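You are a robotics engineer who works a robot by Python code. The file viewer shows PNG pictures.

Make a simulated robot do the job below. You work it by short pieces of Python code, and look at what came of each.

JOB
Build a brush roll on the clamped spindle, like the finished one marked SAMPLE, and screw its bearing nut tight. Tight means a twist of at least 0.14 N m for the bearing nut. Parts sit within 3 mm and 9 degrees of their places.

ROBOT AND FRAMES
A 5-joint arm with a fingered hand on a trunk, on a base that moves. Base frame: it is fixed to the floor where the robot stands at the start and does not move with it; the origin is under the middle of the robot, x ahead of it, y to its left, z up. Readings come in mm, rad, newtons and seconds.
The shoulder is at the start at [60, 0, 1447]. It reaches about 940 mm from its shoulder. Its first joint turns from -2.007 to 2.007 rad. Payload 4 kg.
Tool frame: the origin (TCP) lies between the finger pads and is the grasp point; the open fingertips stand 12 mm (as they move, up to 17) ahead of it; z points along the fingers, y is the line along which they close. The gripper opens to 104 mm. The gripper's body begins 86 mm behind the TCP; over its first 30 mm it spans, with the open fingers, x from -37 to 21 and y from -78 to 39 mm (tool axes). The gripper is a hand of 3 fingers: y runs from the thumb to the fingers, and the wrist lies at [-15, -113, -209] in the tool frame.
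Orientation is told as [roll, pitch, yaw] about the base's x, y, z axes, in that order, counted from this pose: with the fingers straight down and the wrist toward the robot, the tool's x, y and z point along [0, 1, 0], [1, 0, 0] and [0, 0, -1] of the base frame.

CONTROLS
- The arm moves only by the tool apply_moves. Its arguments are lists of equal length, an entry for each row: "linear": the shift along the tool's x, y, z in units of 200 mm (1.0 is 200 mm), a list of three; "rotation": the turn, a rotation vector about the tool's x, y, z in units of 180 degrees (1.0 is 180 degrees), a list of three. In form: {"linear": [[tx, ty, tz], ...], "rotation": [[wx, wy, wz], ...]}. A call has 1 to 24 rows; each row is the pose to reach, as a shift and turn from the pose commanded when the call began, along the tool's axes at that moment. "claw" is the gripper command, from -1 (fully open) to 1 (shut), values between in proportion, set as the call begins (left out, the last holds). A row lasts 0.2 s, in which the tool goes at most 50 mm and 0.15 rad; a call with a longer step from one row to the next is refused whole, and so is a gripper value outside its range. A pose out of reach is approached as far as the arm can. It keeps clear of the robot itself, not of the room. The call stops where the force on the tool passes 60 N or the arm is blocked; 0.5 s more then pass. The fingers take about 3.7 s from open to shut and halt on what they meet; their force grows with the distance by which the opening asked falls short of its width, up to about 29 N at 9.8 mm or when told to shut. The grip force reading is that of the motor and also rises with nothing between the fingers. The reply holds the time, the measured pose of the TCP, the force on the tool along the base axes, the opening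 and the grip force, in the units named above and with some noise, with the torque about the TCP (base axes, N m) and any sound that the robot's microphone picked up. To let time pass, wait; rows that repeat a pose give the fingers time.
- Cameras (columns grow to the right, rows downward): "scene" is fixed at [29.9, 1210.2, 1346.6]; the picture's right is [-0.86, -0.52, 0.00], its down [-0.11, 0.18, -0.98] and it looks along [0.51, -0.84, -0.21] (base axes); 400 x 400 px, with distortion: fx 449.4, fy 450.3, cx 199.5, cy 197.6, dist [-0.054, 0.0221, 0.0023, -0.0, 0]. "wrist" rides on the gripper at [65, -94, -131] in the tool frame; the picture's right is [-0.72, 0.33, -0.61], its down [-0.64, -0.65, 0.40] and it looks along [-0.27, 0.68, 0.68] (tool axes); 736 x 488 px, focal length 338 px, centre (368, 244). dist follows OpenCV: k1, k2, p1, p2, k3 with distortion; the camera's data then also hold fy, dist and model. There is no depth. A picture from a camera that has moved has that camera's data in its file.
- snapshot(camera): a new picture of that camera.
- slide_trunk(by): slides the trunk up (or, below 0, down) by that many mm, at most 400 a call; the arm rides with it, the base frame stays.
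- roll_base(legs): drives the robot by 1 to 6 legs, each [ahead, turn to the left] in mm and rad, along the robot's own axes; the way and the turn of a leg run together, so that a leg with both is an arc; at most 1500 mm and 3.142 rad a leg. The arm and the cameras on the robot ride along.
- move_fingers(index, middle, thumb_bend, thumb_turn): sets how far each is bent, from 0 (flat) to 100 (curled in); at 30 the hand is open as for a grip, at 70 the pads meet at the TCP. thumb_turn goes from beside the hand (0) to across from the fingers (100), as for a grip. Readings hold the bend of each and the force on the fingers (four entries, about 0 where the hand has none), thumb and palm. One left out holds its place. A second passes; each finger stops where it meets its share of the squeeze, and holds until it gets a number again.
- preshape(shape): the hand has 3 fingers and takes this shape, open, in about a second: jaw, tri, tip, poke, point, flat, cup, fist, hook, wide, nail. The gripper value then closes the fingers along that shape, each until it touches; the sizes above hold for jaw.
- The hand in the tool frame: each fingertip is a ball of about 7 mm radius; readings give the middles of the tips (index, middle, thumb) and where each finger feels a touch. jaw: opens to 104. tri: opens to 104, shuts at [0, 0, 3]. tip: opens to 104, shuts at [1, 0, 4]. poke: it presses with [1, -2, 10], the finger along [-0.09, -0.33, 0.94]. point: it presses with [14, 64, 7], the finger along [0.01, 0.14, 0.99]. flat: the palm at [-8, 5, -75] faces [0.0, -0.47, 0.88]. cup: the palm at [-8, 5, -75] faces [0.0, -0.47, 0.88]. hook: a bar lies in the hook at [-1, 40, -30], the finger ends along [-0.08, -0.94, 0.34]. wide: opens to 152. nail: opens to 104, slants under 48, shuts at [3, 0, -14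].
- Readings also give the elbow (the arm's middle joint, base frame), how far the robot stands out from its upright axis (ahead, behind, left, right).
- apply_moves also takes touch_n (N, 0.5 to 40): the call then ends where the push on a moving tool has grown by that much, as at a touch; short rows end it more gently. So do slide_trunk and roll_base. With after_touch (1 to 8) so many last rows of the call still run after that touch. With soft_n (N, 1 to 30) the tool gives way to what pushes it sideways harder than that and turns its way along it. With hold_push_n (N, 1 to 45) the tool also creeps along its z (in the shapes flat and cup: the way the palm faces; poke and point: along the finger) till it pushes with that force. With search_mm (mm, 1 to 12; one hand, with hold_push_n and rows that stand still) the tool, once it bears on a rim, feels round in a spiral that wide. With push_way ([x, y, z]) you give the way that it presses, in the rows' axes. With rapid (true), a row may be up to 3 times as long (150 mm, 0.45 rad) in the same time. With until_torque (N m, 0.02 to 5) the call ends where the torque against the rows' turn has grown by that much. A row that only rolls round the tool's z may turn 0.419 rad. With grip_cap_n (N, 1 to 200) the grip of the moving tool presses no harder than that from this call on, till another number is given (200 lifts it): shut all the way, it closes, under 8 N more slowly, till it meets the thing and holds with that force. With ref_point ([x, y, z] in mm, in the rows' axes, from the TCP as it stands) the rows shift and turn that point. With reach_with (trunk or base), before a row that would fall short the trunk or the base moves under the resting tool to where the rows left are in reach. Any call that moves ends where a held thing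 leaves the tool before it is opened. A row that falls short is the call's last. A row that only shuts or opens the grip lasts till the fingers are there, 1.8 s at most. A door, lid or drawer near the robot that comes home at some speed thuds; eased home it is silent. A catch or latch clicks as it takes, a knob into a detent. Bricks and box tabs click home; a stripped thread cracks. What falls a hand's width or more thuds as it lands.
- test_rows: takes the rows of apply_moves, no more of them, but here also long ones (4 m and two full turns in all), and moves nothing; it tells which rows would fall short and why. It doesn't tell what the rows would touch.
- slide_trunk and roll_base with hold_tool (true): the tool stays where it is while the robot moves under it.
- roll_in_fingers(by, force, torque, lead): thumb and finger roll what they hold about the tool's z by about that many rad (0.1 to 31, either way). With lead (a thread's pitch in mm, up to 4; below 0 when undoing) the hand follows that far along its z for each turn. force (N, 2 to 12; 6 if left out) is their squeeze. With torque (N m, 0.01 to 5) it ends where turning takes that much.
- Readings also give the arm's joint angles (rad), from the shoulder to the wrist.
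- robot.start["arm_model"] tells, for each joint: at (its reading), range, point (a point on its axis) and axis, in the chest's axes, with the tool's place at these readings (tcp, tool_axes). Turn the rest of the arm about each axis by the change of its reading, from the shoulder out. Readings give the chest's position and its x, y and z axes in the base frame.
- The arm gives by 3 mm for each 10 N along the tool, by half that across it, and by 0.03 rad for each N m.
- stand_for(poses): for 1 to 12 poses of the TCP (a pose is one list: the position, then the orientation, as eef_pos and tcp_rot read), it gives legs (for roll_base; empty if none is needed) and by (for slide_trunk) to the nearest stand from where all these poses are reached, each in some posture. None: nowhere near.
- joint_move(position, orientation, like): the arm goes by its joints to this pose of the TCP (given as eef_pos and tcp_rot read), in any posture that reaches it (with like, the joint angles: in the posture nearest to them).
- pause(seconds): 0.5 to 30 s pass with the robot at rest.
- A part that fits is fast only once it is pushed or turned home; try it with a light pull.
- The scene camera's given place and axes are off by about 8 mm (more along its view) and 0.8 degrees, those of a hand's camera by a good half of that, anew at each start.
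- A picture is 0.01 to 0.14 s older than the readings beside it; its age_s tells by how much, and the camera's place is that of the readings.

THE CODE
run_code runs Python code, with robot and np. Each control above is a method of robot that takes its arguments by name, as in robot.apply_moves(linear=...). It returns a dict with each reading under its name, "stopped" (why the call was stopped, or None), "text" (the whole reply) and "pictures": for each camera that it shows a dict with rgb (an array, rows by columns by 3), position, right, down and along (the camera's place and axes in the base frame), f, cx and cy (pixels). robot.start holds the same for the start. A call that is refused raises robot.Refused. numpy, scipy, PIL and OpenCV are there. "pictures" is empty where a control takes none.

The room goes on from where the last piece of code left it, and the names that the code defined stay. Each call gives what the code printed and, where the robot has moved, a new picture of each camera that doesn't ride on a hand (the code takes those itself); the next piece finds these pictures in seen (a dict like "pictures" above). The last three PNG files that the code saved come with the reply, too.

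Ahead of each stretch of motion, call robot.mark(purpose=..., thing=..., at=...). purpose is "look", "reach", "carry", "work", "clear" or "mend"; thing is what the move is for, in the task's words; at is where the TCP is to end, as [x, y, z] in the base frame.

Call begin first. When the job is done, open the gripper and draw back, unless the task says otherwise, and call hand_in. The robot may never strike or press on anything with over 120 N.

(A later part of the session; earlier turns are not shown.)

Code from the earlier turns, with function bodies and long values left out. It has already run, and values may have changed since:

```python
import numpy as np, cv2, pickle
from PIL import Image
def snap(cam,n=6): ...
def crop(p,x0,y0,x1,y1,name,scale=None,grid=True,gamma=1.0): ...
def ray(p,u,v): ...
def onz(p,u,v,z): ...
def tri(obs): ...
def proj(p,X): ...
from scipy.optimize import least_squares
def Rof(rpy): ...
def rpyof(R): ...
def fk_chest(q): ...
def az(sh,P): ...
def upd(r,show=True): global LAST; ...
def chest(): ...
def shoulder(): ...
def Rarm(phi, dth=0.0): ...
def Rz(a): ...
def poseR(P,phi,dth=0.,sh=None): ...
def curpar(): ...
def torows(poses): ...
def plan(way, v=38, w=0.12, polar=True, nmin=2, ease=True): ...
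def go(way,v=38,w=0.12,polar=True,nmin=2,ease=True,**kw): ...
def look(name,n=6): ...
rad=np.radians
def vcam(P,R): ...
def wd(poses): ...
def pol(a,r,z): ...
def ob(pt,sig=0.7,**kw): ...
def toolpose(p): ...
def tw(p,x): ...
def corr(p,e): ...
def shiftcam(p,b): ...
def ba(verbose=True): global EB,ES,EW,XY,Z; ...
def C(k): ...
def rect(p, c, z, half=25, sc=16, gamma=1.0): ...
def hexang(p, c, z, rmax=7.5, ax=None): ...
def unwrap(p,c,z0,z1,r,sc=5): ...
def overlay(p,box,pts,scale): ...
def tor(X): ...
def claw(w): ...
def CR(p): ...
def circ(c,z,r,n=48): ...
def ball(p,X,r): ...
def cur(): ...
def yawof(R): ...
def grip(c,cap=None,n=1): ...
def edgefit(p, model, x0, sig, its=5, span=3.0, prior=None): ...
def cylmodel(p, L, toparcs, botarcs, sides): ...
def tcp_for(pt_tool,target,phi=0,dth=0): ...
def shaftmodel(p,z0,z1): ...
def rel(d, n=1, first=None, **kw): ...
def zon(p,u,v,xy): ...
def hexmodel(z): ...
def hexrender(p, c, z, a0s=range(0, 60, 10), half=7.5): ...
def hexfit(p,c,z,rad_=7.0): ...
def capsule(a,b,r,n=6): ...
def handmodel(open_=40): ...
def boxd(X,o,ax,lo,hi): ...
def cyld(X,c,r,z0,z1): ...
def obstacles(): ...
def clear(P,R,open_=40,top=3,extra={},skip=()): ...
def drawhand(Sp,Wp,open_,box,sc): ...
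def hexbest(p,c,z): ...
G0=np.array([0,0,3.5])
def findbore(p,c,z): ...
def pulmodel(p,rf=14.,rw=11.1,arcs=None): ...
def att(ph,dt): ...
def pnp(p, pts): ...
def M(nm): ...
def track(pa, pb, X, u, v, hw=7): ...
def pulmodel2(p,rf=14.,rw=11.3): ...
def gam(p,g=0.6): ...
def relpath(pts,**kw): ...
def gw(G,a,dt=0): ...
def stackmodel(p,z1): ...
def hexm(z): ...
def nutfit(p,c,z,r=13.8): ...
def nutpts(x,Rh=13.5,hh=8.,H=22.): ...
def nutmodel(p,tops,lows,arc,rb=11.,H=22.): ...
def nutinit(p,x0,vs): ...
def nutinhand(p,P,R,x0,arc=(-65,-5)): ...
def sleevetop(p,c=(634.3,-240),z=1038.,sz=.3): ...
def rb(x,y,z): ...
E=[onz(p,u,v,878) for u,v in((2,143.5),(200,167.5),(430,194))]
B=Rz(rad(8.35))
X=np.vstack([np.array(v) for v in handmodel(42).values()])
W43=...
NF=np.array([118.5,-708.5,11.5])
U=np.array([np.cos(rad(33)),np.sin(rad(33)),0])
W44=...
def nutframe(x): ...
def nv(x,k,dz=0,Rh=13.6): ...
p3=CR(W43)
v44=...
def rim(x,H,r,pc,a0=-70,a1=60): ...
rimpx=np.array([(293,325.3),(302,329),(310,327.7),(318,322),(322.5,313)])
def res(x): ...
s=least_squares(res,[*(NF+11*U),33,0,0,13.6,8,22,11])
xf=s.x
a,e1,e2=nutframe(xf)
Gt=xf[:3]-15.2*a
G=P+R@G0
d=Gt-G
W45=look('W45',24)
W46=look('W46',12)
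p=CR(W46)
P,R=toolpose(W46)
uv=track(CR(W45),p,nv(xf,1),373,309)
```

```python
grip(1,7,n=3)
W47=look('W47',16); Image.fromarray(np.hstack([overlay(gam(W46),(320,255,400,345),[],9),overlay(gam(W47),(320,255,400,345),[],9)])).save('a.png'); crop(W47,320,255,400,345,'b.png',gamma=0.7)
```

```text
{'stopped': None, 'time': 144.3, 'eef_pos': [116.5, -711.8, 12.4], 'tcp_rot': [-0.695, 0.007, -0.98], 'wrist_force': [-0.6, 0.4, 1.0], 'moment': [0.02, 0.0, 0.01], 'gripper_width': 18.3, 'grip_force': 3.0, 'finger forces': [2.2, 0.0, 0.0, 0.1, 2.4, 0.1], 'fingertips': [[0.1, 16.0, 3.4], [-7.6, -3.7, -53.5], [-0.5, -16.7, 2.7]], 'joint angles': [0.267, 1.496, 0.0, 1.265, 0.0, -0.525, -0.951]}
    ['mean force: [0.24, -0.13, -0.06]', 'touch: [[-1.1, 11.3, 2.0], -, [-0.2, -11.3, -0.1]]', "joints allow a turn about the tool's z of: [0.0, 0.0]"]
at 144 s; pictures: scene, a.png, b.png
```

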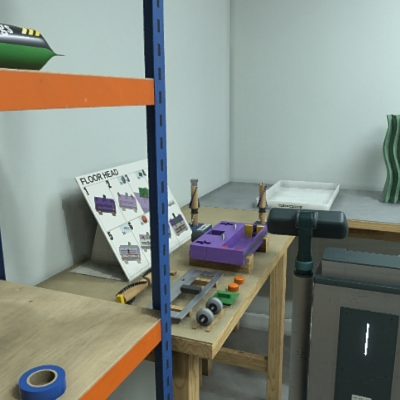

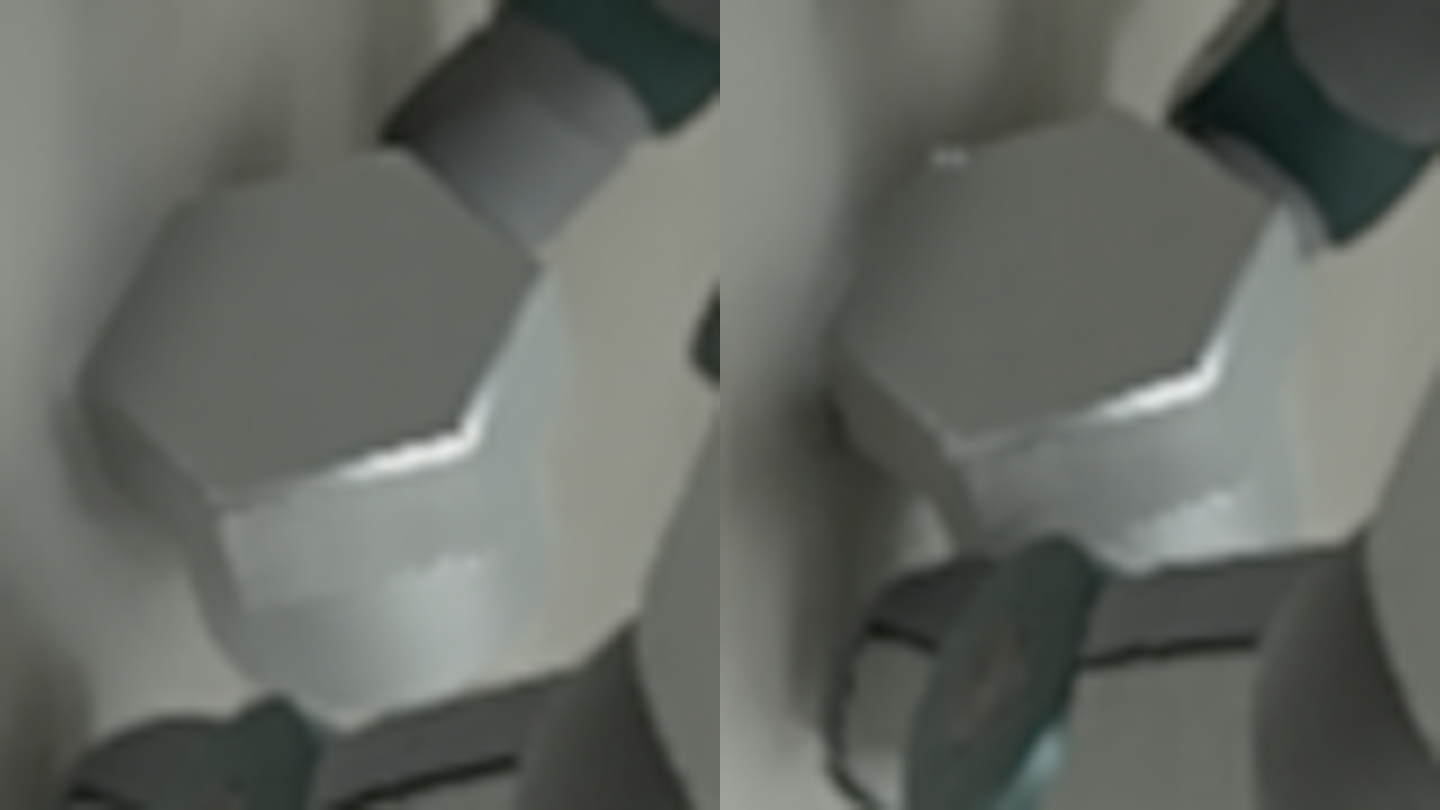

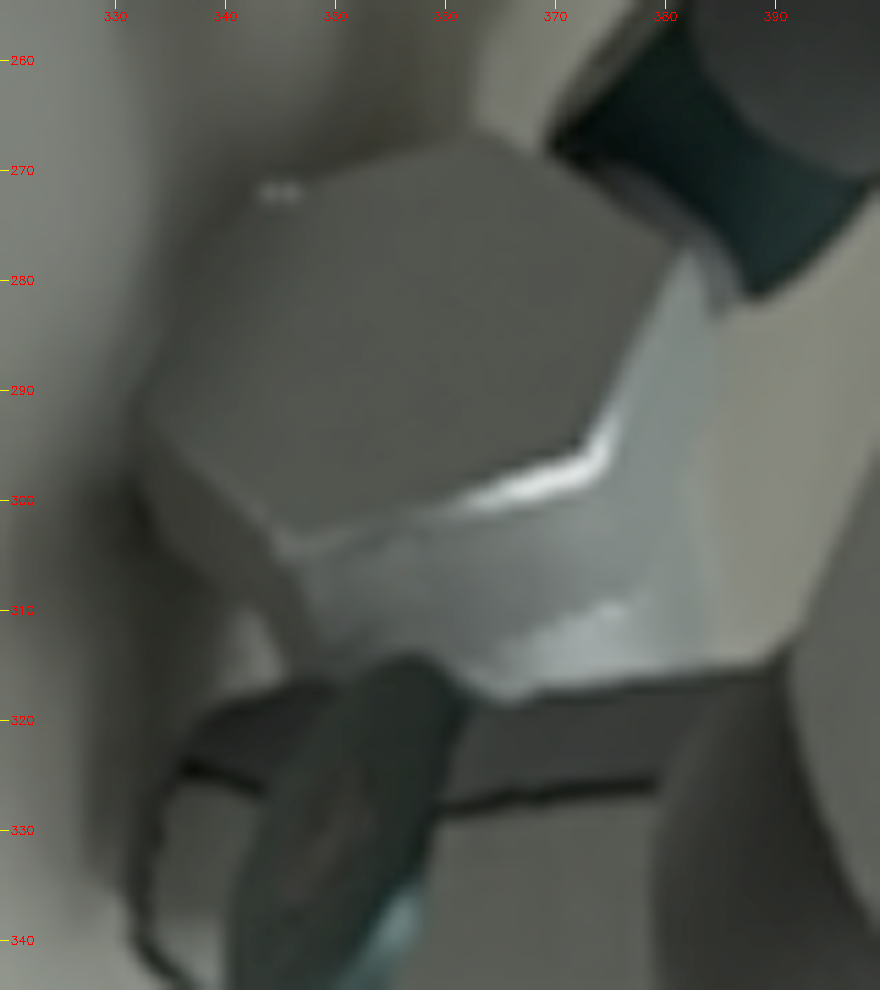

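```python
def fitv(p,vs,x0,sig=(3,3,3,20,20,20)):
    s=least_squares(lambda x:np.r_[np.ravel([proj(p,nv(x,k,dz,13.53))-[u,v] for k,dz,u,v in vs])/0.6,(x-x0)/sig],x0); return s.x,np.round(s.fun[:-6],1)
p=CR(W45); P,R=toolpose(W45); x,rs=fitv(p,[(0,0,345.5,317.3),(1,0,373.3,309.5),(2,0,381.7,289),(3,0,365,276.7),(5,0,329.5,302.5),(1,8.5,376.3,320.7)],xf[:6]); a,e1,e2=nutframe(x); G=P+R@G0-x[:3]; print(x,rs,'G along',-G@a,'side',G@e1,'up',G@e2)
p=CR(W47); P,R=toolpose(W47); x,rs=fitv(p,[(0,0,345.7,305),(1,0,374,297),(2,0,382,276.7),(3,0,363,266.3),(5,0,332,291.7),(1,8.5,376,309)],xf[:6]); a,e1,e2=nutframe(x); G=P+R@np.array([-0.2,-0.35,3.05])-x[:3]; print(x,rs,'G along',-G@a,'side',G@e1,'up',G@e2,'axis tool',R.T@a)
Image.fromarray(overlay(gam(p,0.8),(310,255,410,355),[([nv(x,k,0,xf[6]) for k in range(7)],(255,0,0)),([nv(x,k,xf[7],xf[6]) for k in range(-1,3)],(255,0,0)),(rim(x,xf[8],xf[9],p,-90,90),(0,255,0)),(ball(p,P+R@np.array([-0.5,-16.7,2.7]),7),(0,0,255)),(ball(p,P+R@np.array([0.1,16,3.4]),7),(0,0,255))],9)).save('a.png')
```

```text
[ 128.982 -701.03    10.968   32.97    -1.638    0.058] [ 0.2 -0.5 -0.3  0.3  0.1 -0.2 -0.2 -0.   0.4  0.2 -0.3  0.1] G along 14.753719495770737 side -2.9814059712867964 up -2.335867618467808
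[ 131.163 -705.241    8.84    32.875   -1.743    1.904] [ 1.7 -0.1 -0.6  0.2 -1.1  0.9  2.  -0.2 -2.8  0.2  0.9 -1. ] G along 17.132117684035908 side 2.5952653861818487 up -0.4616143167470353 axis tool [ 0.788  0.015 -0.615]
at 144 s; pictures: a.png
```

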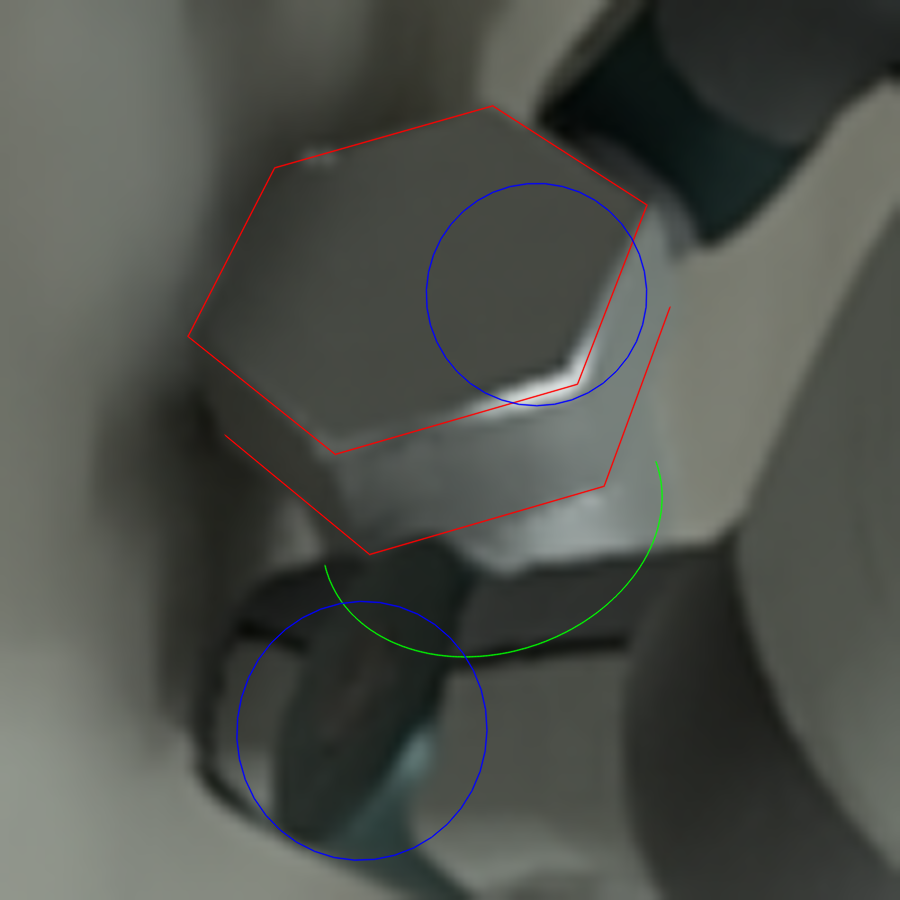

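```python
grip(claw(31),200)
r=rel([1.3,0.8,2.0],n=1)
W48=look('W48',12); print('G',cur()[0]+cur()[1]@G0)
grip(1,12,n=2)
W49=look('W49',16); Image.fromarray(np.hstack([overlay(gam(W48),(320,255,400,345),[],9),overlay(gam(W49),(320,255,400,345),[],9)])).save('a.png'); crop(W49,320,255,400,345,'b.png',gamma=0.7)
```

```text
{'stopped': None, 'time': 145.6, 'eef_pos': [116.5, -711.9, 12.4], 'tcp_rot': [-0.695, 0.007, -0.98], 'wrist_force': [-0.4, -0.8, -1.1], 'moment': [-0.03, 0.0, 0.01], 'gripper_width': 30.8, 'grip_force': 0.0, 'finger forces': [0.0, 0.0, 0.0, 0.1, 0.1, 0.0], 'fingertips': [[-0.3, 22.3, 3.5], [-8.3, -4.6, -49.1], [-0.2, -22.4, 3.2]], 'joint angles': [0.267, 1.496, 0.0, 1.265, 0.0, -0.525, -0.951]}
    ['mean force: [0.03, 0.07, -0.14]', "joints allow a turn about the tool's z of: [0.0, 0.0]"]
{'stopped': None, 'time': 146.1, 'eef_pos': [117.8, -711.7, 12.8], 'tcp_rot': [-0.695, 0.005, -0.979], 'wrist_force': [0.2, 0.4, 0.0], 'moment': [-0.03, 0.01, 0.0], 'gripper_width': 31.1, 'grip_force': 0.1, 'finger forces': [0.1, 0.0, 0.2, 0.0, 0.0, 0.1], 'fingertips': [[-0.1, 22.7, 3.7], [-9.0, -4.0, -46.7], [-0.2, -22.4, 3.2]], 'joint angles': [0.265, 1.492, 0.0, 1.272, 0.0, -0.527, -0.949]}
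    ["joints allow a turn about the tool's z of: [0.0, 0.0]"]
G [ 116.813 -710.529   10.208]
{'stopped': None, 'time': 147.8, 'eef_pos': [117.8, -711.7, 12.7], 'tcp_rot': [-0.695, 0.005, -0.979], 'wrist_force': [0.4, -0.1, -1.2], 'moment': [0.03, -0.02, -0.02], 'gripper_width': 15.1, 'grip_force': 5.5, 'finger forces': [4.8, 0.0, 0.0, 0.0, 4.8, 0.0], 'fingertips': [[1.3, 15.4, 4.1], [-9.3, -4.8, -55.0], [0.0, -17.4, 3.2]], 'joint angles': [0.265, 1.492, 0.0, 1.272, 0.0, -0.527, -0.949]}
    ['mean force: [-0.18, 0.09, -0.16]', 'touch: [[0.2, 11.3, 1.5], -, [0.2, -11.6, 1.4]]', "joints allow a turn about the tool's z of: [0.0, 0.0]"]
at 148 s; pictures: scene, a.png, b.png
```

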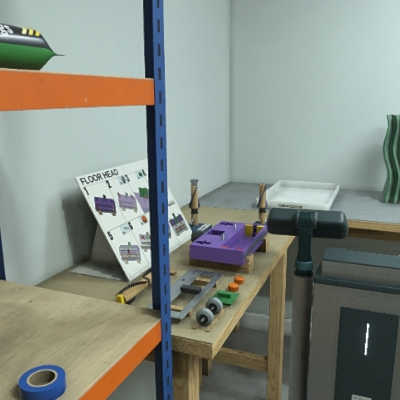

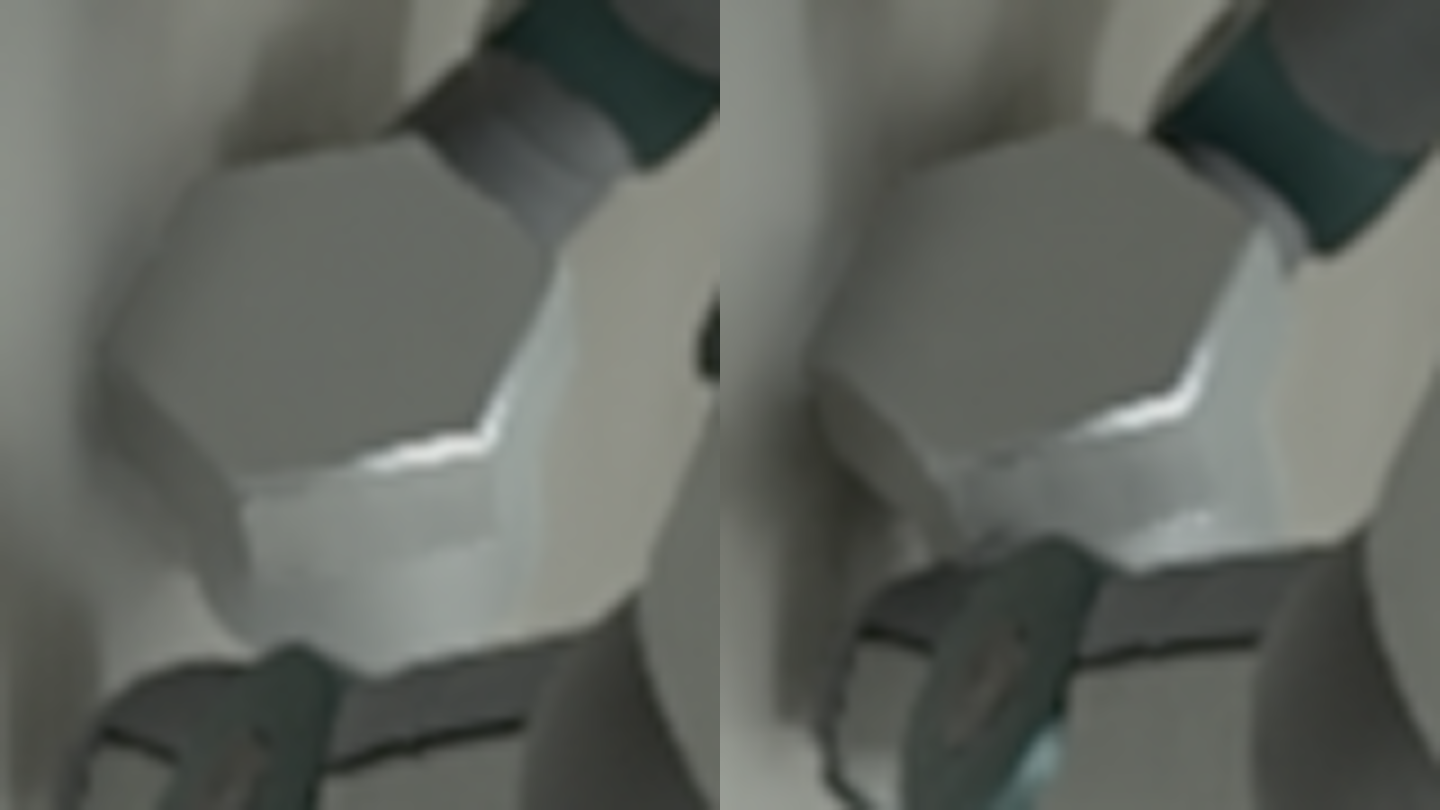

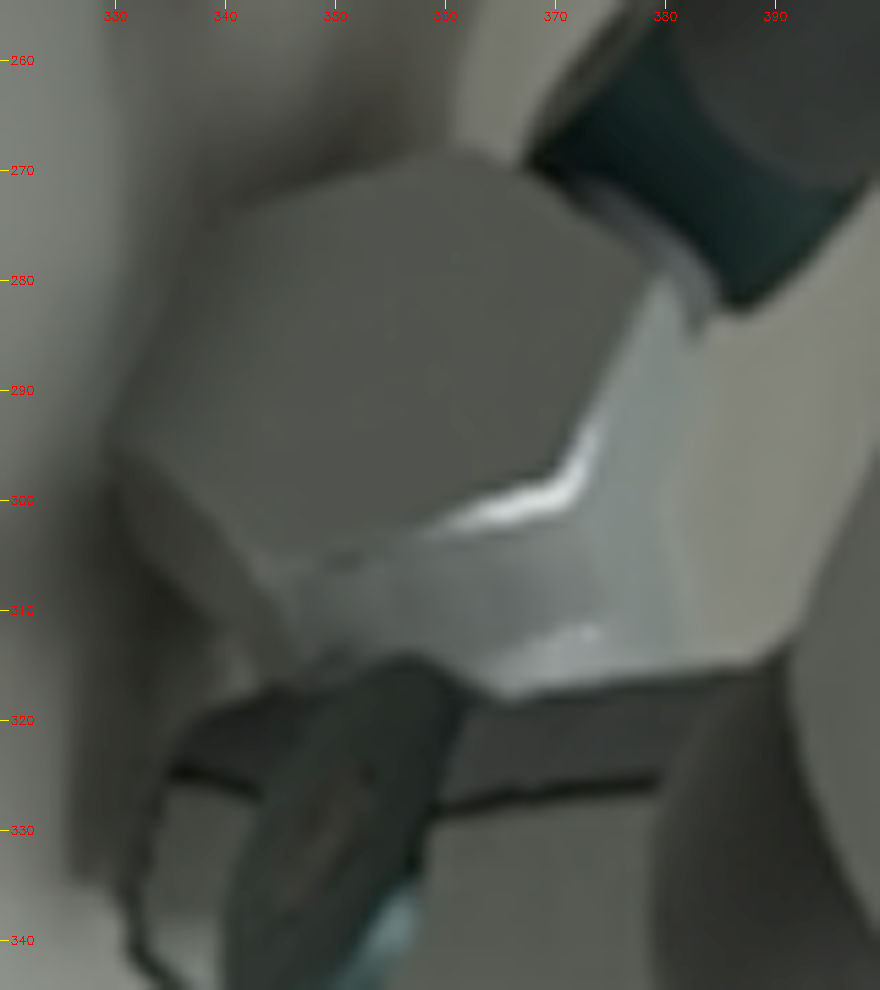

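```python
P,R=cur(); G=P+R@G0; GF=G.copy()
go([gw(G+[0,0,7],50),gw(G+[0,0,12],36)],v=6,w=0.1,ease=False)
W50=look('W50',12); Image.fromarray(np.hstack([overlay(gam(W49),(320,255,400,345),[],9),overlay(gam(W50),(320,255,400,345),[],9)])).save('a.png'); print(cur()[0]+cur()[1]@G0)
```

```text
{'stopped': None, 'time': 149.3, 'eef_pos': [118.2, -711.5, 27.3], 'tcp_rot': [-0.414, 0.004, -1.213], 'wrist_force': [0.8, -0.4, 0.3], 'moment': [0.02, 0.0, 0.01], 'gripper_width': 16.2, 'grip_force': 6.1, 'finger forces': [4.9, 0.1, 0.1, 0.0, 5.1, 0.1], 'fingertips': [[1.3, 15.4, 4.1], [-9.0, -2.6, -57.5], [0.0, -17.4, 3.2]], 'joint angles': [0.284, 1.431, 0.0, 1.223, 0.0, -0.262, -0.634]}
    ['touch: [[0.4, 11.2, 2.1], -, [-0.1, -11.3, 1.3]]', "joints allow a turn about the tool's z of: [0.0, 0.0]"]
[ 115.163 -710.864   24.188]
at 149 s; pictures: scene, a.png
```

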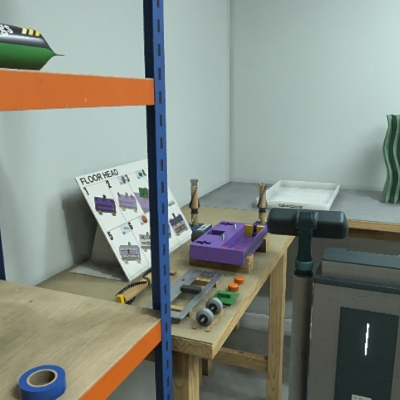

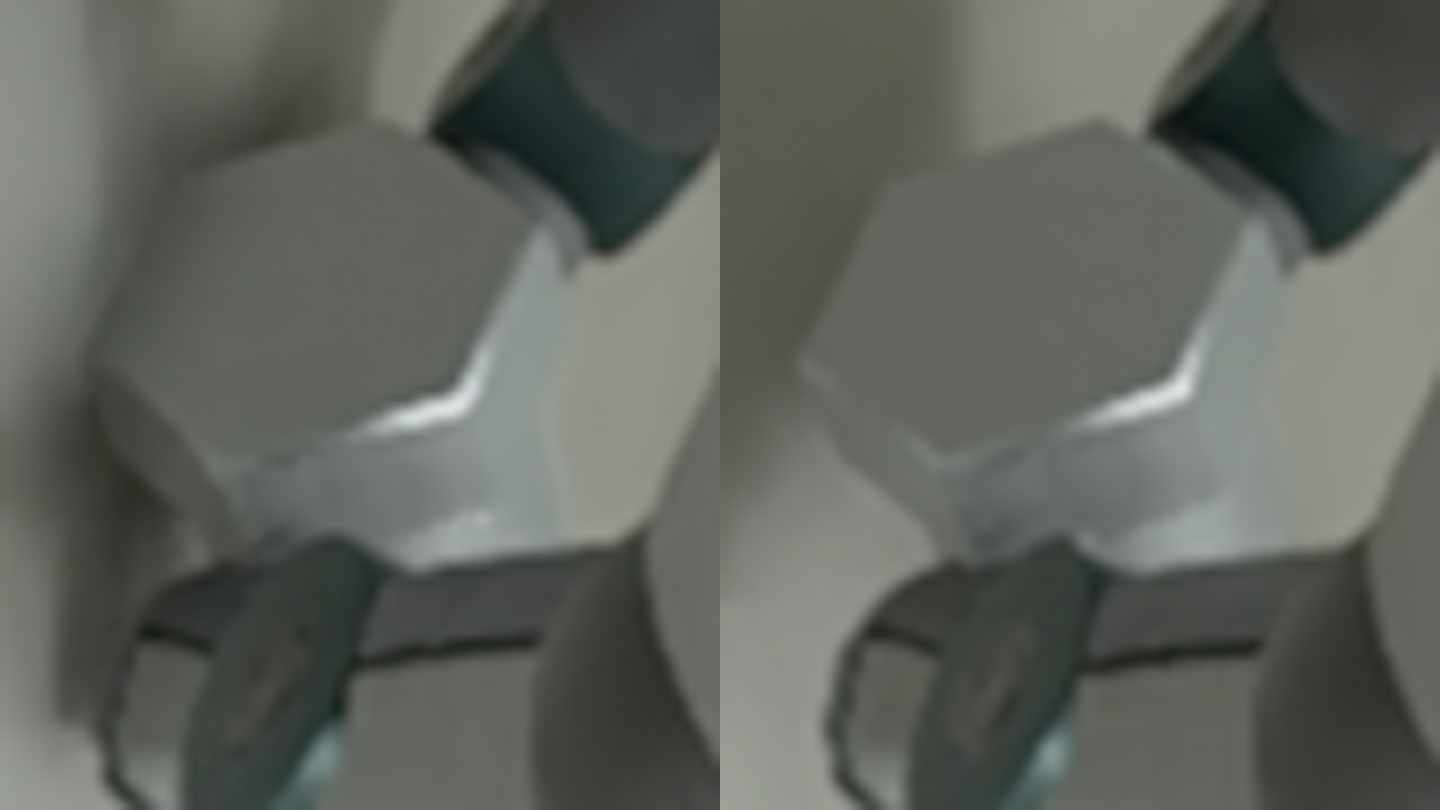

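```python
way=[gw([GF[0],GF[1],24],0),gw([GF[0],GF[1],19],-64)]
ps_=plan(way,v=10,w=0.13); t=robot.test_rows(**torows(ps_))['text']; print(len(ps_),t)
if 'every row' in t:
    go(way,v=10,w=0.13)
    W51=look('W51',16); print(cur()[0]+cur()[1]@G0); crop(W51,320,255,400,345,'b.png',gamma=0.7); crop(W51,0,0,736,488,'a.png',scale=2)
```

```text
17 every row is in reach
fingertips at the last pose, as now bent (base frame): [[106.0, -720.0, 19.0], [92.0, -665.0, 49.0], [132.0, -702.0, 19.0]]
{'stopped': None, 'time': 153.2, 'eef_pos': [116.5, -709.7, 21.1], 'tcp_rot': [0.896, 0.002, -2.581], 'wrist_force': [-0.7, 0.5, -0.8], 'moment': [0.0, -0.03, -0.01], 'gripper_width': 16.2, 'grip_force': 5.4, 'finger forces': [5.1, 0.0, 0.1, 0.0, 5.1, 0.0], 'fingertips': [[1.3, 15.4, 4.1], [-9.2, -2.8, -57.7], [0.8, -16.7, 3.1]], 'joint angles': [0.356, 1.574, 0.0, 1.304, 0.0, -0.784, 1.122]}
    ['touch: [[-0.1, 11.0, 2.1], -, [-0.4, -12.2, 1.1]]', "joints allow a turn about the tool's z of: [0.0, 0.0]"]
[ 117.257 -712.046   17.731]
at 153 s; pictures: scene, b.png, a.png
```

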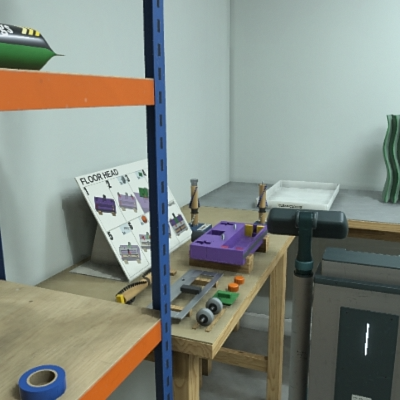

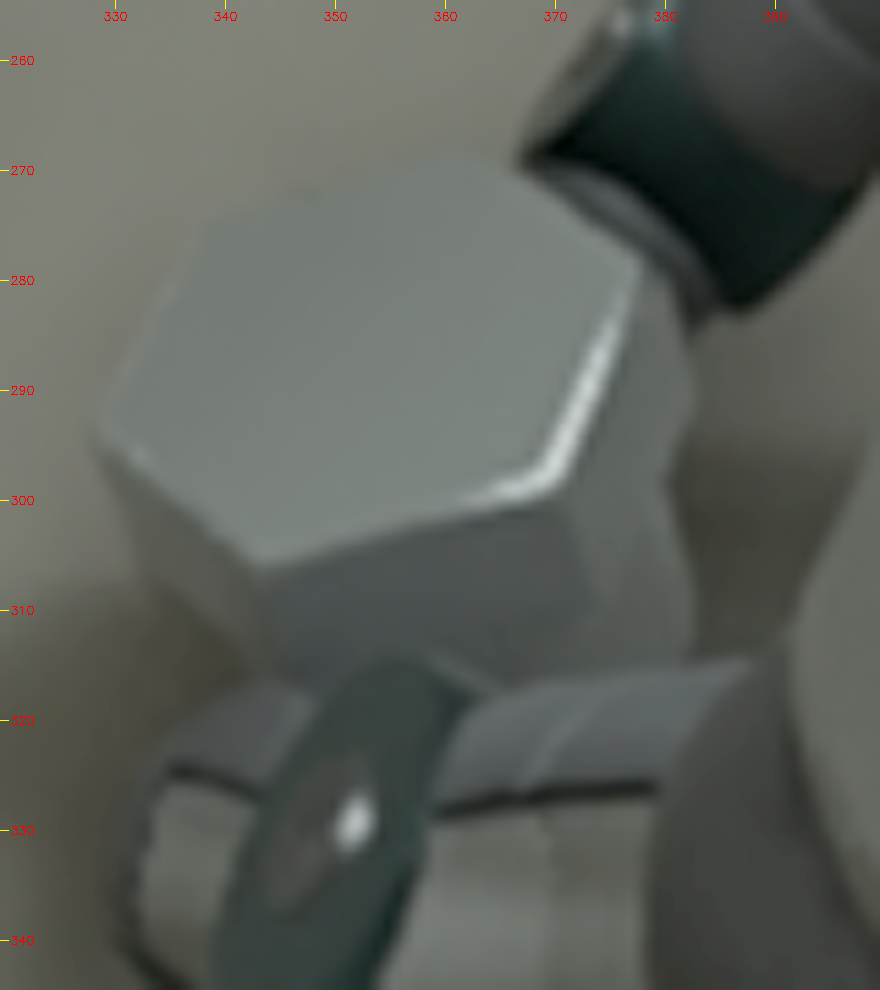

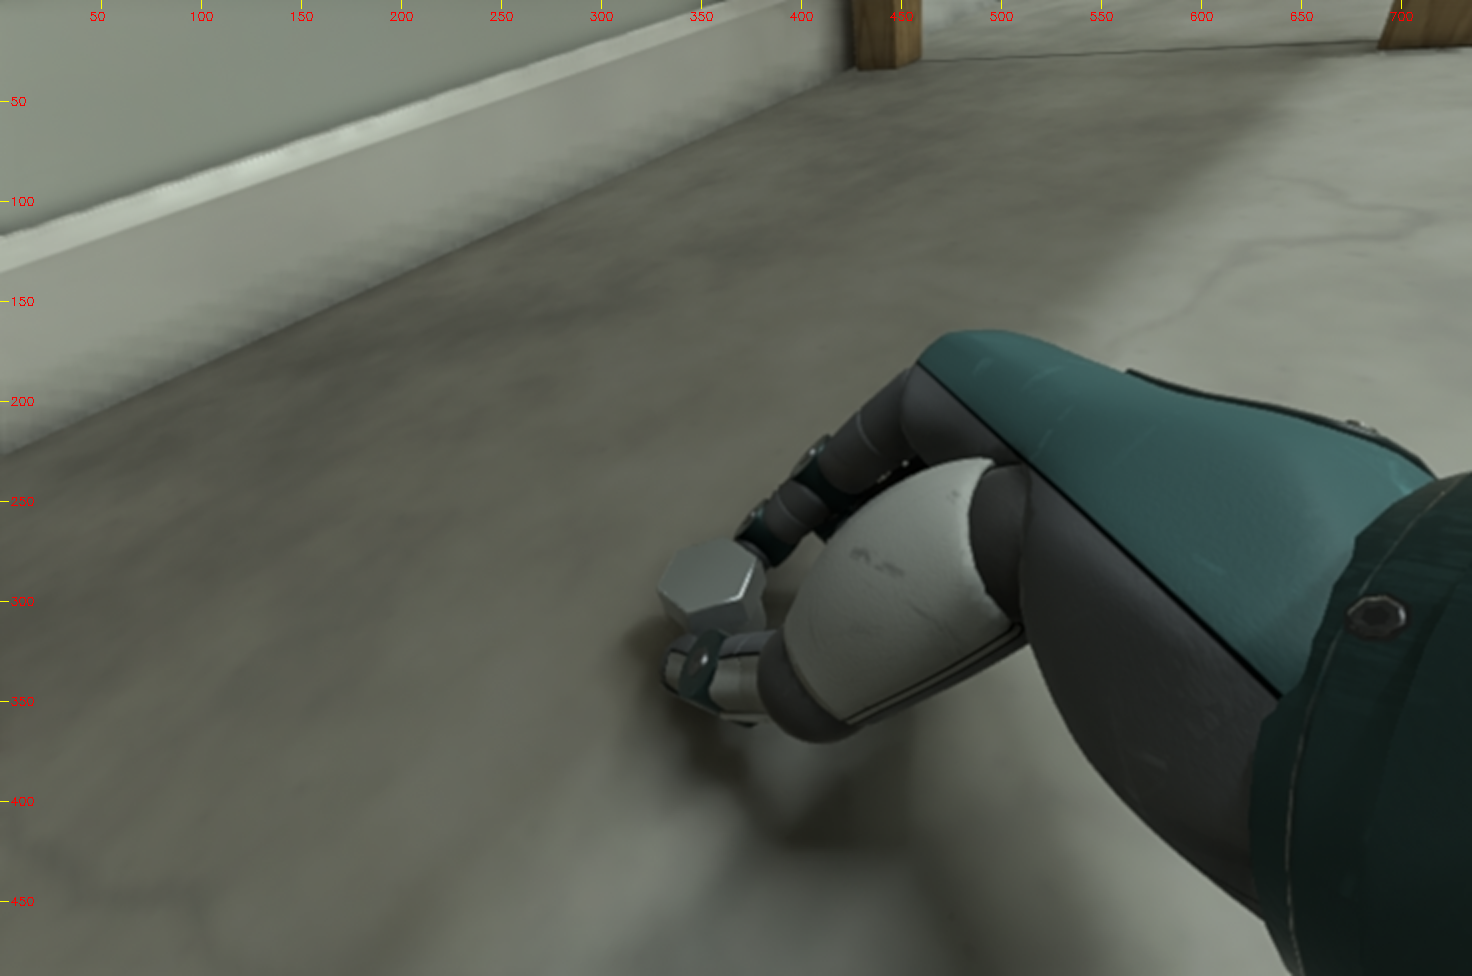

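```python
p=CR(W51); P,R=toolpose(W51)
x0=np.r_[P+R@G0+[0,0,16],0,0,yawof(R)]
x=nutinit(p,x0,[(3,0,343,306.3),(4,0,370,299),(5,0,378,278),(2,0,327.7,293.5),(1,0,338.5,274.5),(4,8.5,373.7,311.5)]); print(x)
if np.hypot(x[3],x[4])<0.17:
    r=relpath([[0,0,-z] for z in np.arange(1.5,11,1.5)],touch_n=2); print(cur()[0]+cur()[1]@G0)
    grip(claw(44),200)
    W52=look('W52',8); crop(W52,300,240,420,375,'a.png',gamma=0.7)
```

```text
[ 116.601 -712.406   35.493    0.02    -0.05  -148.474]
{'stopped': None, 'time': 154.9, 'eef_pos': [116.9, -707.2, 10.6], 'tcp_rot': [0.896, 0.002, -2.581], 'wrist_force': [0.0, 0.4, 0.9], 'moment': [0.04, -0.07, 0.02], 'gripper_width': 16.4, 'grip_force': 5.7, 'finger forces': [5.2, 0.1, 0.1, 0.0, 7.1, 0.0], 'fingertips': [[1.3, 15.4, 4.1], [-9.2, -2.8, -57.7], [0.8, -16.7, 3.1]], 'joint angles': [0.356, 1.604, 0.0, 1.274, 0.0, -0.784, 1.124]}
    ['touch: [[0.9, 11.9, 1.4], -, [-1.3, -14.0, 3.8]]', "joints allow a turn about the tool's z of: [0.0, 0.0]"]
[ 118.736 -710.112    8.868]
{'stopped': None, 'time': 156.8, 'eef_pos': [116.9, -707.2, 10.1], 'tcp_rot': [0.896, 0.002, -2.581], 'wrist_force': [-0.1, -0.1, 0.5], 'moment': [0.02, 0.01, -0.01], 'gripper_width': 42.3, 'grip_force': 0.1, 'finger forces': [0.1, 0.1, 0.0, 0.1, 0.0, 0.0], 'fingertips': [[0.3, 31.9, 4.3], [-8.4, -4.2, -49.3], [-0.1, -31.8, 2.5]], 'joint angles': [0.356, 1.604, 0.0, 1.274, 0.0, -0.782, 1.124]}
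    ['mean force: [-0.13, 0.34, 1.03]', "joints allow a turn about the tool's z of: [0.0, 0.0]"]
at 157 s; pictures: scene, a.png
```

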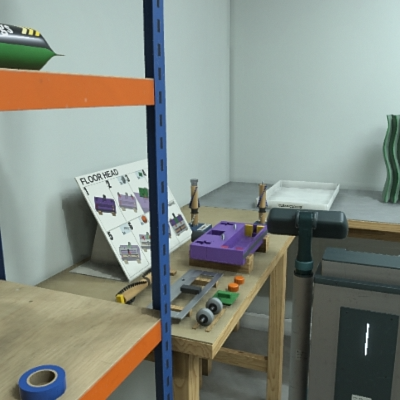

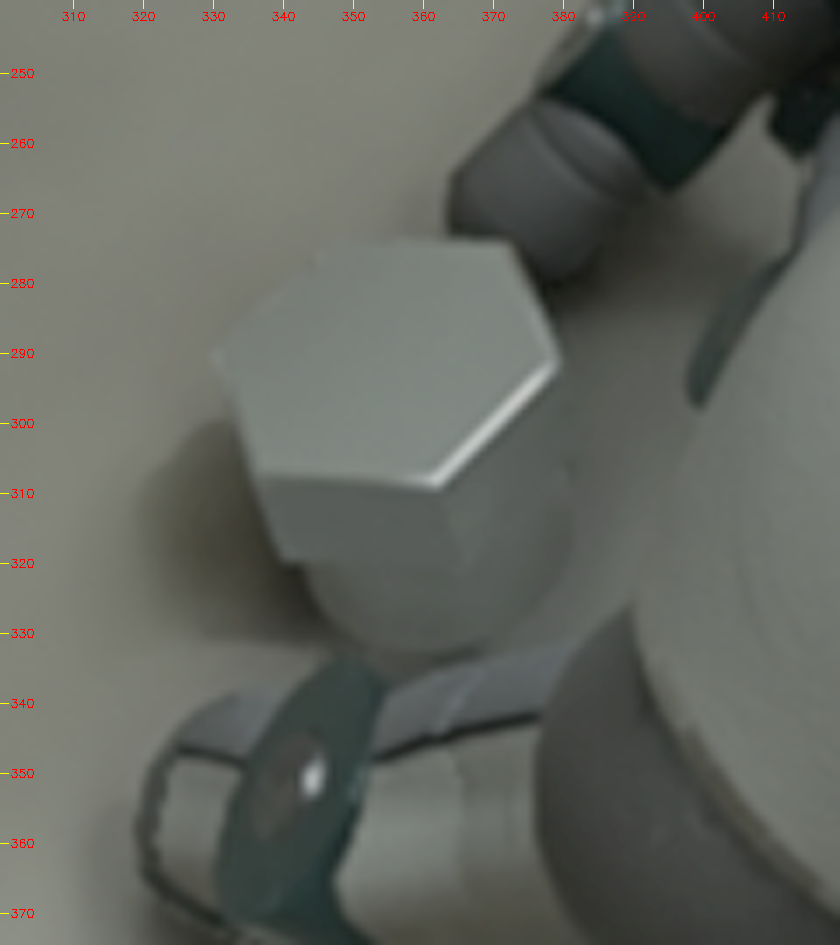

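```python
p=CR(W52); V=np.array([onz(p,u,v,21.6) for u,v in((335.7,307.5),(361.7,309.5),(379.7,292),(372.5,273.7),(330,290.3))]); c=(V[0]+V[3]+V[2]+V[4])/4; print(c,[np.degrees(np.arctan2(*(v-c)[[1,0]]))%60 for v in V],np.linalg.norm(V-c,axis=1))
NS=c.copy(); P,R=cur(); G=P+R@G0
go([gw(G+[0,0,26],-56),gw([c[0],c[1],44],0)],v=15,w=0.145)
upd(robot.preshape(shape='tri'))
W53=look('W53',16); p=CR(W53); P,R=toolpose(W53); print(P+R@G0,yawof(R),nutfit(gam(p),NS,21.6)); crop(W53,280,210,440,440,'a.png',gamma=0.7)
```

```text
[ 117.599 -711.474   21.6  ] [np.float64(7.964386905885664), np.float64(8.629924978894891), np.float64(8.422707520169723), np.float64(9.483057484814339), np.float64(11.829716679278086)] [13.499 13.51  13.456 14.215 13.515]
{'stopped': None, 'time': 159.6, 'eef_pos': [115.7, -713.5, 46.3], 'tcp_rot': [-0.002, 0.002, -1.74], 'wrist_force': [0.2, -0.5, 0.7], 'moment': [0.02, 0.0, 0.0], 'gripper_width': 43.3, 'grip_force': 0.1, 'finger forces': [0.0, 0.0, 0.0, 0.0, 0.1, 0.1], 'fingertips': [[-0.4, 29.9, 4.5], [-8.7, -4.2, -47.2], [0.3, -31.1, 2.6]], 'joint angles': [0.319, 1.389, 0.0, 1.187, 0.0, -0.079, -0.003]}
    ["joints allow a turn about the tool's z of: [0.0, 0.0]"]
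{'stopped': None, 'time': 160.5, 'eef_pos': [115.8, -713.5, 46.3], 'tcp_rot': [0.0, 0.001, -1.74], 'wrist_force': [0.6, -0.1, 0.0], 'moment': [0.0, 0.01, 0.0], 'gripper_width': 94.4, 'grip_force': 0.0, 'finger forces': [0.0, 0.0, 0.1, 0.0, 0.0, 0.0], 'fingertips': [[7.1, 58.1, 3.2], [-8.9, 52.7, 3.9], [0.7, -59.4, 1.7]], 'joint angles': [0.319, 1.389, 0.0, 1.187, 0.0, -0.079, -0.002]}
[ 116.091 -712.973   42.976] -99.656755508065 (array([ 118.002, -710.64 ,    9.224,   13.208]), np.float64(1.0), np.float64(0.1486126941630288))
at 165 s; pictures: scene, a.png
```

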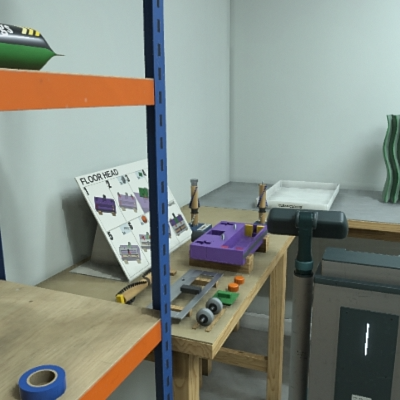

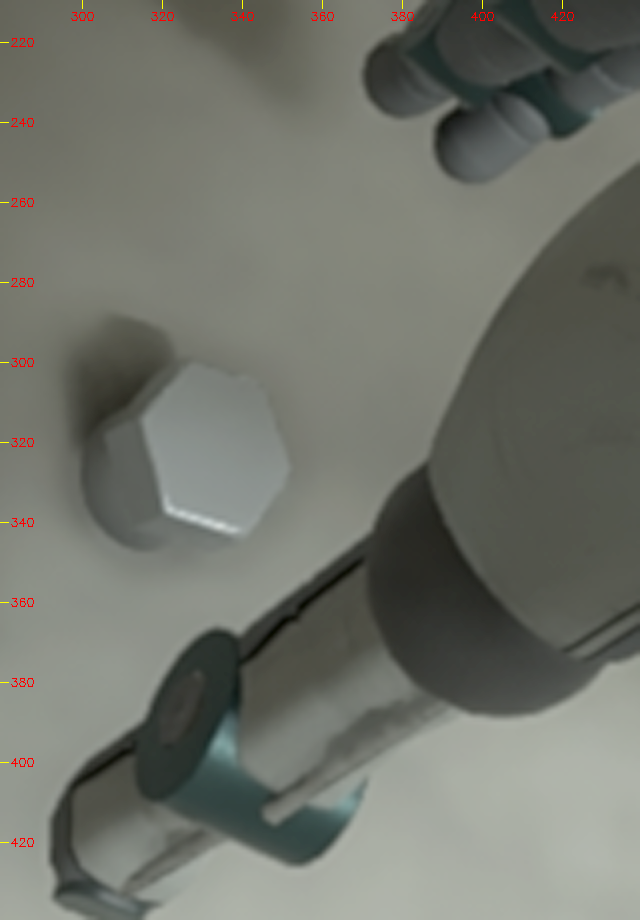

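```python
r=rel([2.0,1.8,-25.5],n=9,claw=claw(40))
W54=look('W54',16); p=CR(W54); P,R=toolpose(W54); y=nutfit(gam(p),NS,21.6); print(P+R@G0,y,R.T@(np.r_[y[0][:2],17.3]-P)); crop(W54,300,250,430,380,'a.png',gamma=0.7)
```

```text
{'stopped': None, 'time': 169.4, 'eef_pos': [119.2, -711.6, 22.0], 'tcp_rot': [-0.002, 0.0, -1.74], 'wrist_force': [-0.1, -0.6, -0.3], 'moment': [0.0, -0.02, -0.05], 'gripper_width': 40.9, 'grip_force': 0.1, 'finger forces': [0.1, 0.0, 0.0, 0.0, 0.0, 0.0], 'fingertips': [[9.4, 27.1, 3.4], [-8.4, 27.0, 4.1], [-1.1, -28.0, 3.0]], 'joint angles': [0.318, 1.454, 0.0, 1.133, 0.0, -0.091, 0.0]}
    ["joints allow a turn about the tool's z of: [0.0, 0.0]"]
[ 118.323 -711.951   18.107] (array([ 118.124, -711.809,   68.886,   13.273]), np.float64(1.0), np.float64(0.18232864617432465)) [-0.222 -0.106  4.306]
at 169 s; pictures: scene, a.png
```

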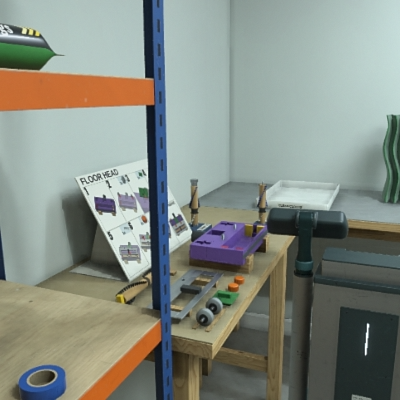

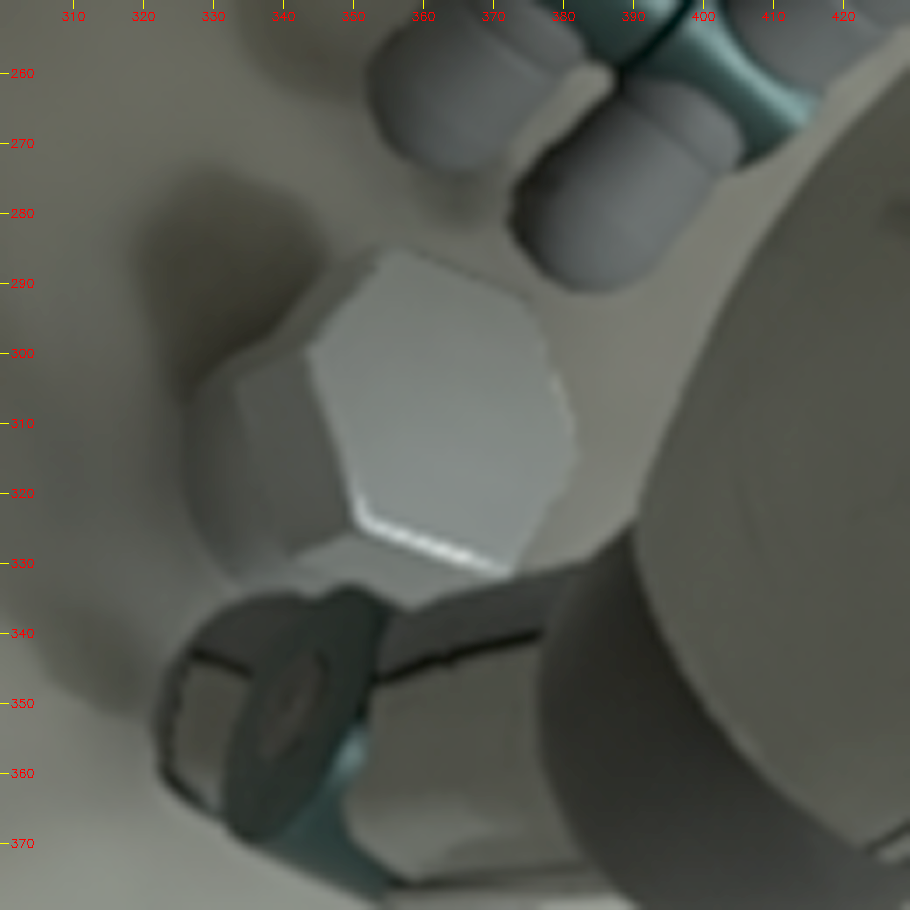

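```python
r=rel([0,0,-1.8],n=1)
grip(1,16,n=3)
W55=look('W55',16); p=CR(W55); P,R=toolpose(W55); print(P+R@G0); crop(W55,320,260,410,350,'a.png',gamma=0.7)
```

```text
{'stopped': None, 'time': 169.9, 'eef_pos': [119.0, -711.1, 19.1], 'tcp_rot': [-0.002, 0.0, -1.74], 'wrist_force': [-0.4, 0.6, -0.5], 'moment': [0.01, 0.01, 0.03], 'gripper_width': 40.9, 'grip_force': 0.1, 'finger forces': [0.1, 0.0, 0.0, 0.0, 0.1, 0.1], 'fingertips': [[9.4, 27.1, 3.4], [-8.4, 27.0, 4.1], [-1.1, -28.0, 3.0]], 'joint angles': [0.318, 1.461, 0.0, 1.127, 0.0, -0.091, 0.0]}
    ["joints allow a turn about the tool's z of: [0.0, 0.0]"]
{'stopped': None, 'time': 172.2, 'eef_pos': [119.1, -711.2, 19.3], 'tcp_rot': [-0.002, 0.0, -1.74], 'wrist_force': [0.0, 0.6, -0.2], 'moment': [-0.02, 0.01, -0.01], 'gripper_width': 19.3, 'grip_force': 13.6, 'finger forces': [6.3, 5.4, 0.1, 0.1, 11.0, 0.1], 'fingertips': [[9.3, 16.6, 3.5], [-9.3, 16.0, 4.1], [1.0, -17.1, 3.1]], 'joint angles': [0.318, 1.461, 0.0, 1.127, 0.0, -0.091, 0.0]}
    ['mean force: [-0.11, 0.2, 0.1]', 'touch: [[6.7, 10.7, 3.8], [-5.5, 13.3, 3.0], [1.7, -11.9, 2.7]]', "joints allow a turn about the tool's z of: [0.0, 0.0]"]
[ 118.085 -710.114   15.363]
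at 172 s; pictures: scene, a.png
```

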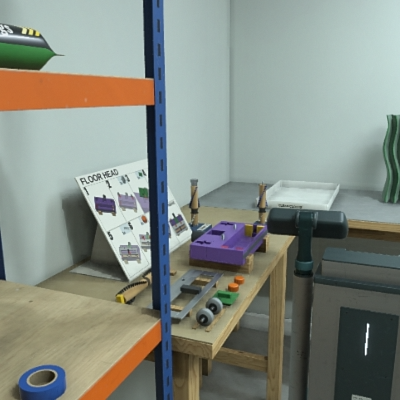

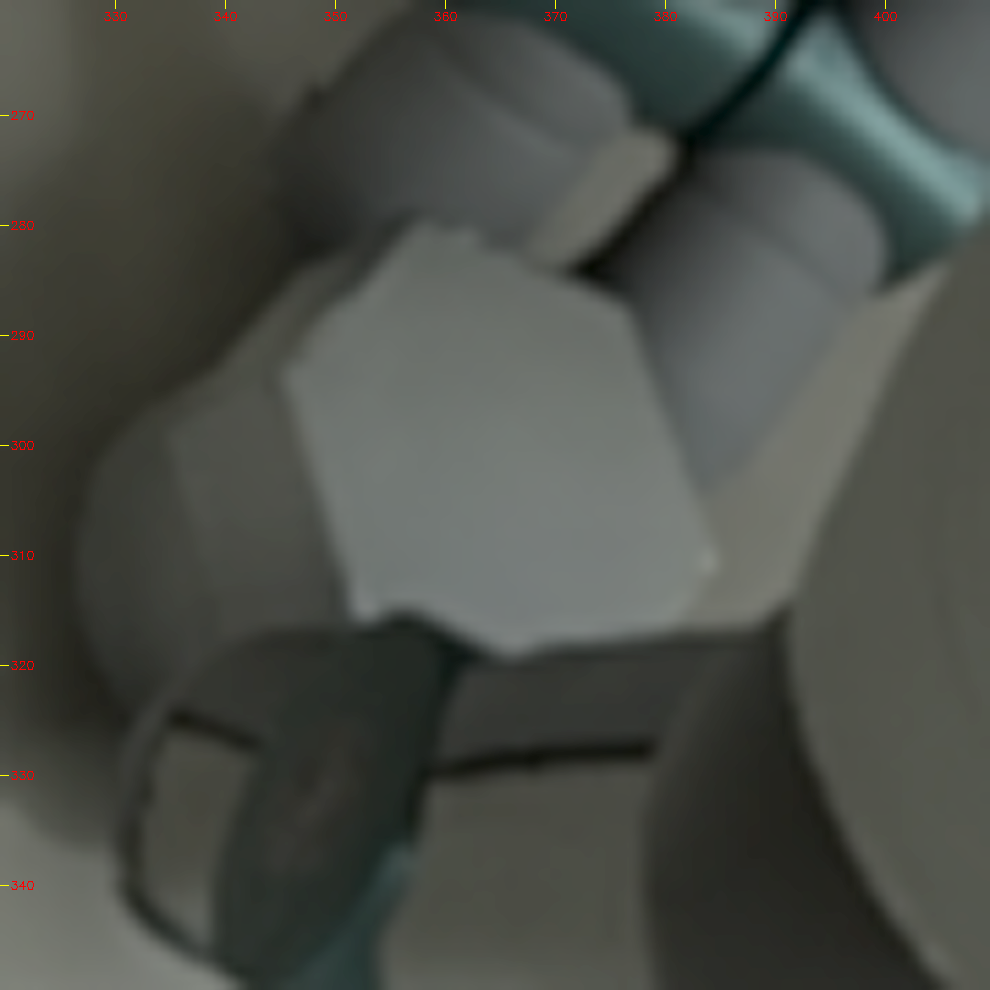

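```python
P,R=cur()
way=[(P+[2,12,45],0,0),(pol(-96,402,315),0,0)]
ps_=plan(way,v=45); t=robot.test_rows(**torows(ps_))['text']; print(wd(ps_),t)
if 'every row' in t:
    r=go(way,v=45)
    W56=look('W56',8); Image.fromarray(np.hstack([overlay(gam(W55),(320,260,400,345),[],9),overlay(gam(W56),(320,260,400,345),[],9)])).save('a.png')
    P,R=cur(); gap=((P+X[:,:3]@R.T-E[1])@B[:,1]-X[:,3]).min(); print('gap',gap)
    if gap>35 and not r['stopped'] and r['grip_force']>8:
        r=upd(robot.slide_trunk(by=400))
        if not r['stopped']: r=upd(robot.slide_trunk(by=400))
        print(r['chest position'])
```

```text
[615, 591, 559, 525, 489, 452, 415, 376, 337, 305, 289] every row is in reach
fingertips at the last pose, as now bent (base frame): [[179.0, -462.0, 312.0], [161.0, -460.0, 312.0], [176.0, -428.0, 313.0]]
{'stopped': None, 'time': 174.9, 'eef_pos': [170.9, -447.6, 314.7], 'tcp_rot': [-0.006, -0.004, -1.711], 'wrist_force': [0.1, -0.1, -0.1], 'moment': [0.02, -0.01, 0.05], 'gripper_width': 18.9, 'grip_force': 15.9, 'finger forces': [7.3, 7.2, 0.1, 0.1, 13.2, 0.1], 'fingertips': [[9.3, 16.6, 3.5], [-8.4, 16.6, 3.4], [1.0, -17.1, 3.1]], 'joint angles': [0.297, 0.227, 0.0, 2.501, 0.0, -0.236, -0.009]}
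    ['touch: [[8.1, 10.5, 3.3], [-6.0, 12.5, 3.6], [1.6, -12.1, 3.5]]', "joints allow a turn about the tool's z of: [0.0, 0.0]"]
gap 55.05258321072675
{'stopped': None, 'time': 180.2, 'eef_pos': [171.6, -448.2, 713.7], 'tcp_rot': [-0.006, -0.002, -1.711], 'wrist_force': [-0.1, 0.3, -0.3], 'moment': [-0.02, -0.01, 0.01], 'gripper_width': 18.8, 'grip_force': 15.9, 'finger forces': [8.9, 6.4, 0.0, 0.1, 13.6, 0.0], 'fingertips': [[7.6, 15.5, 4.6], [-9.7, 16.0, 3.0], [1.0, -17.1, 3.1]], 'joint angles': [0.297, 0.232, 0.0, 2.498, 0.0, -0.236, -0.009]}
    ['touch: [[6.5, 12.4, 3.6], [-5.4, 12.5, 2.7], [1.8, -11.7, 2.4]]']
{'stopped': None, 'time': 185.6, 'eef_pos': [171.3, -447.5, 1113.5], 'tcp_rot': [-0.006, -0.002, -1.711], 'wrist_force': [-0.1, -0.9, 0.5], 'moment': [-0.01, -0.01, -0.01], 'gripper_width': 18.5, 'grip_force': 15.8, 'finger forces': [8.4, 6.7, 0.0, 0.0, 13.6, 0.0], 'fingertips': [[9.0, 15.4, 3.7], [-9.1, 17.1, 3.3], [0.0, -17.6, 2.9]], 'joint angles': [0.297, 0.23, 0.0, 2.498, 0.0, -0.234, -0.009]}
    ['touch: [[7.2, 11.2, 3.9], [-5.4, 11.3, 2.6], [1.0, -12.3, 2.9]]']
[206.9, 13.5, 1311.6]
at 186 s; pictures: scene, a.png
```

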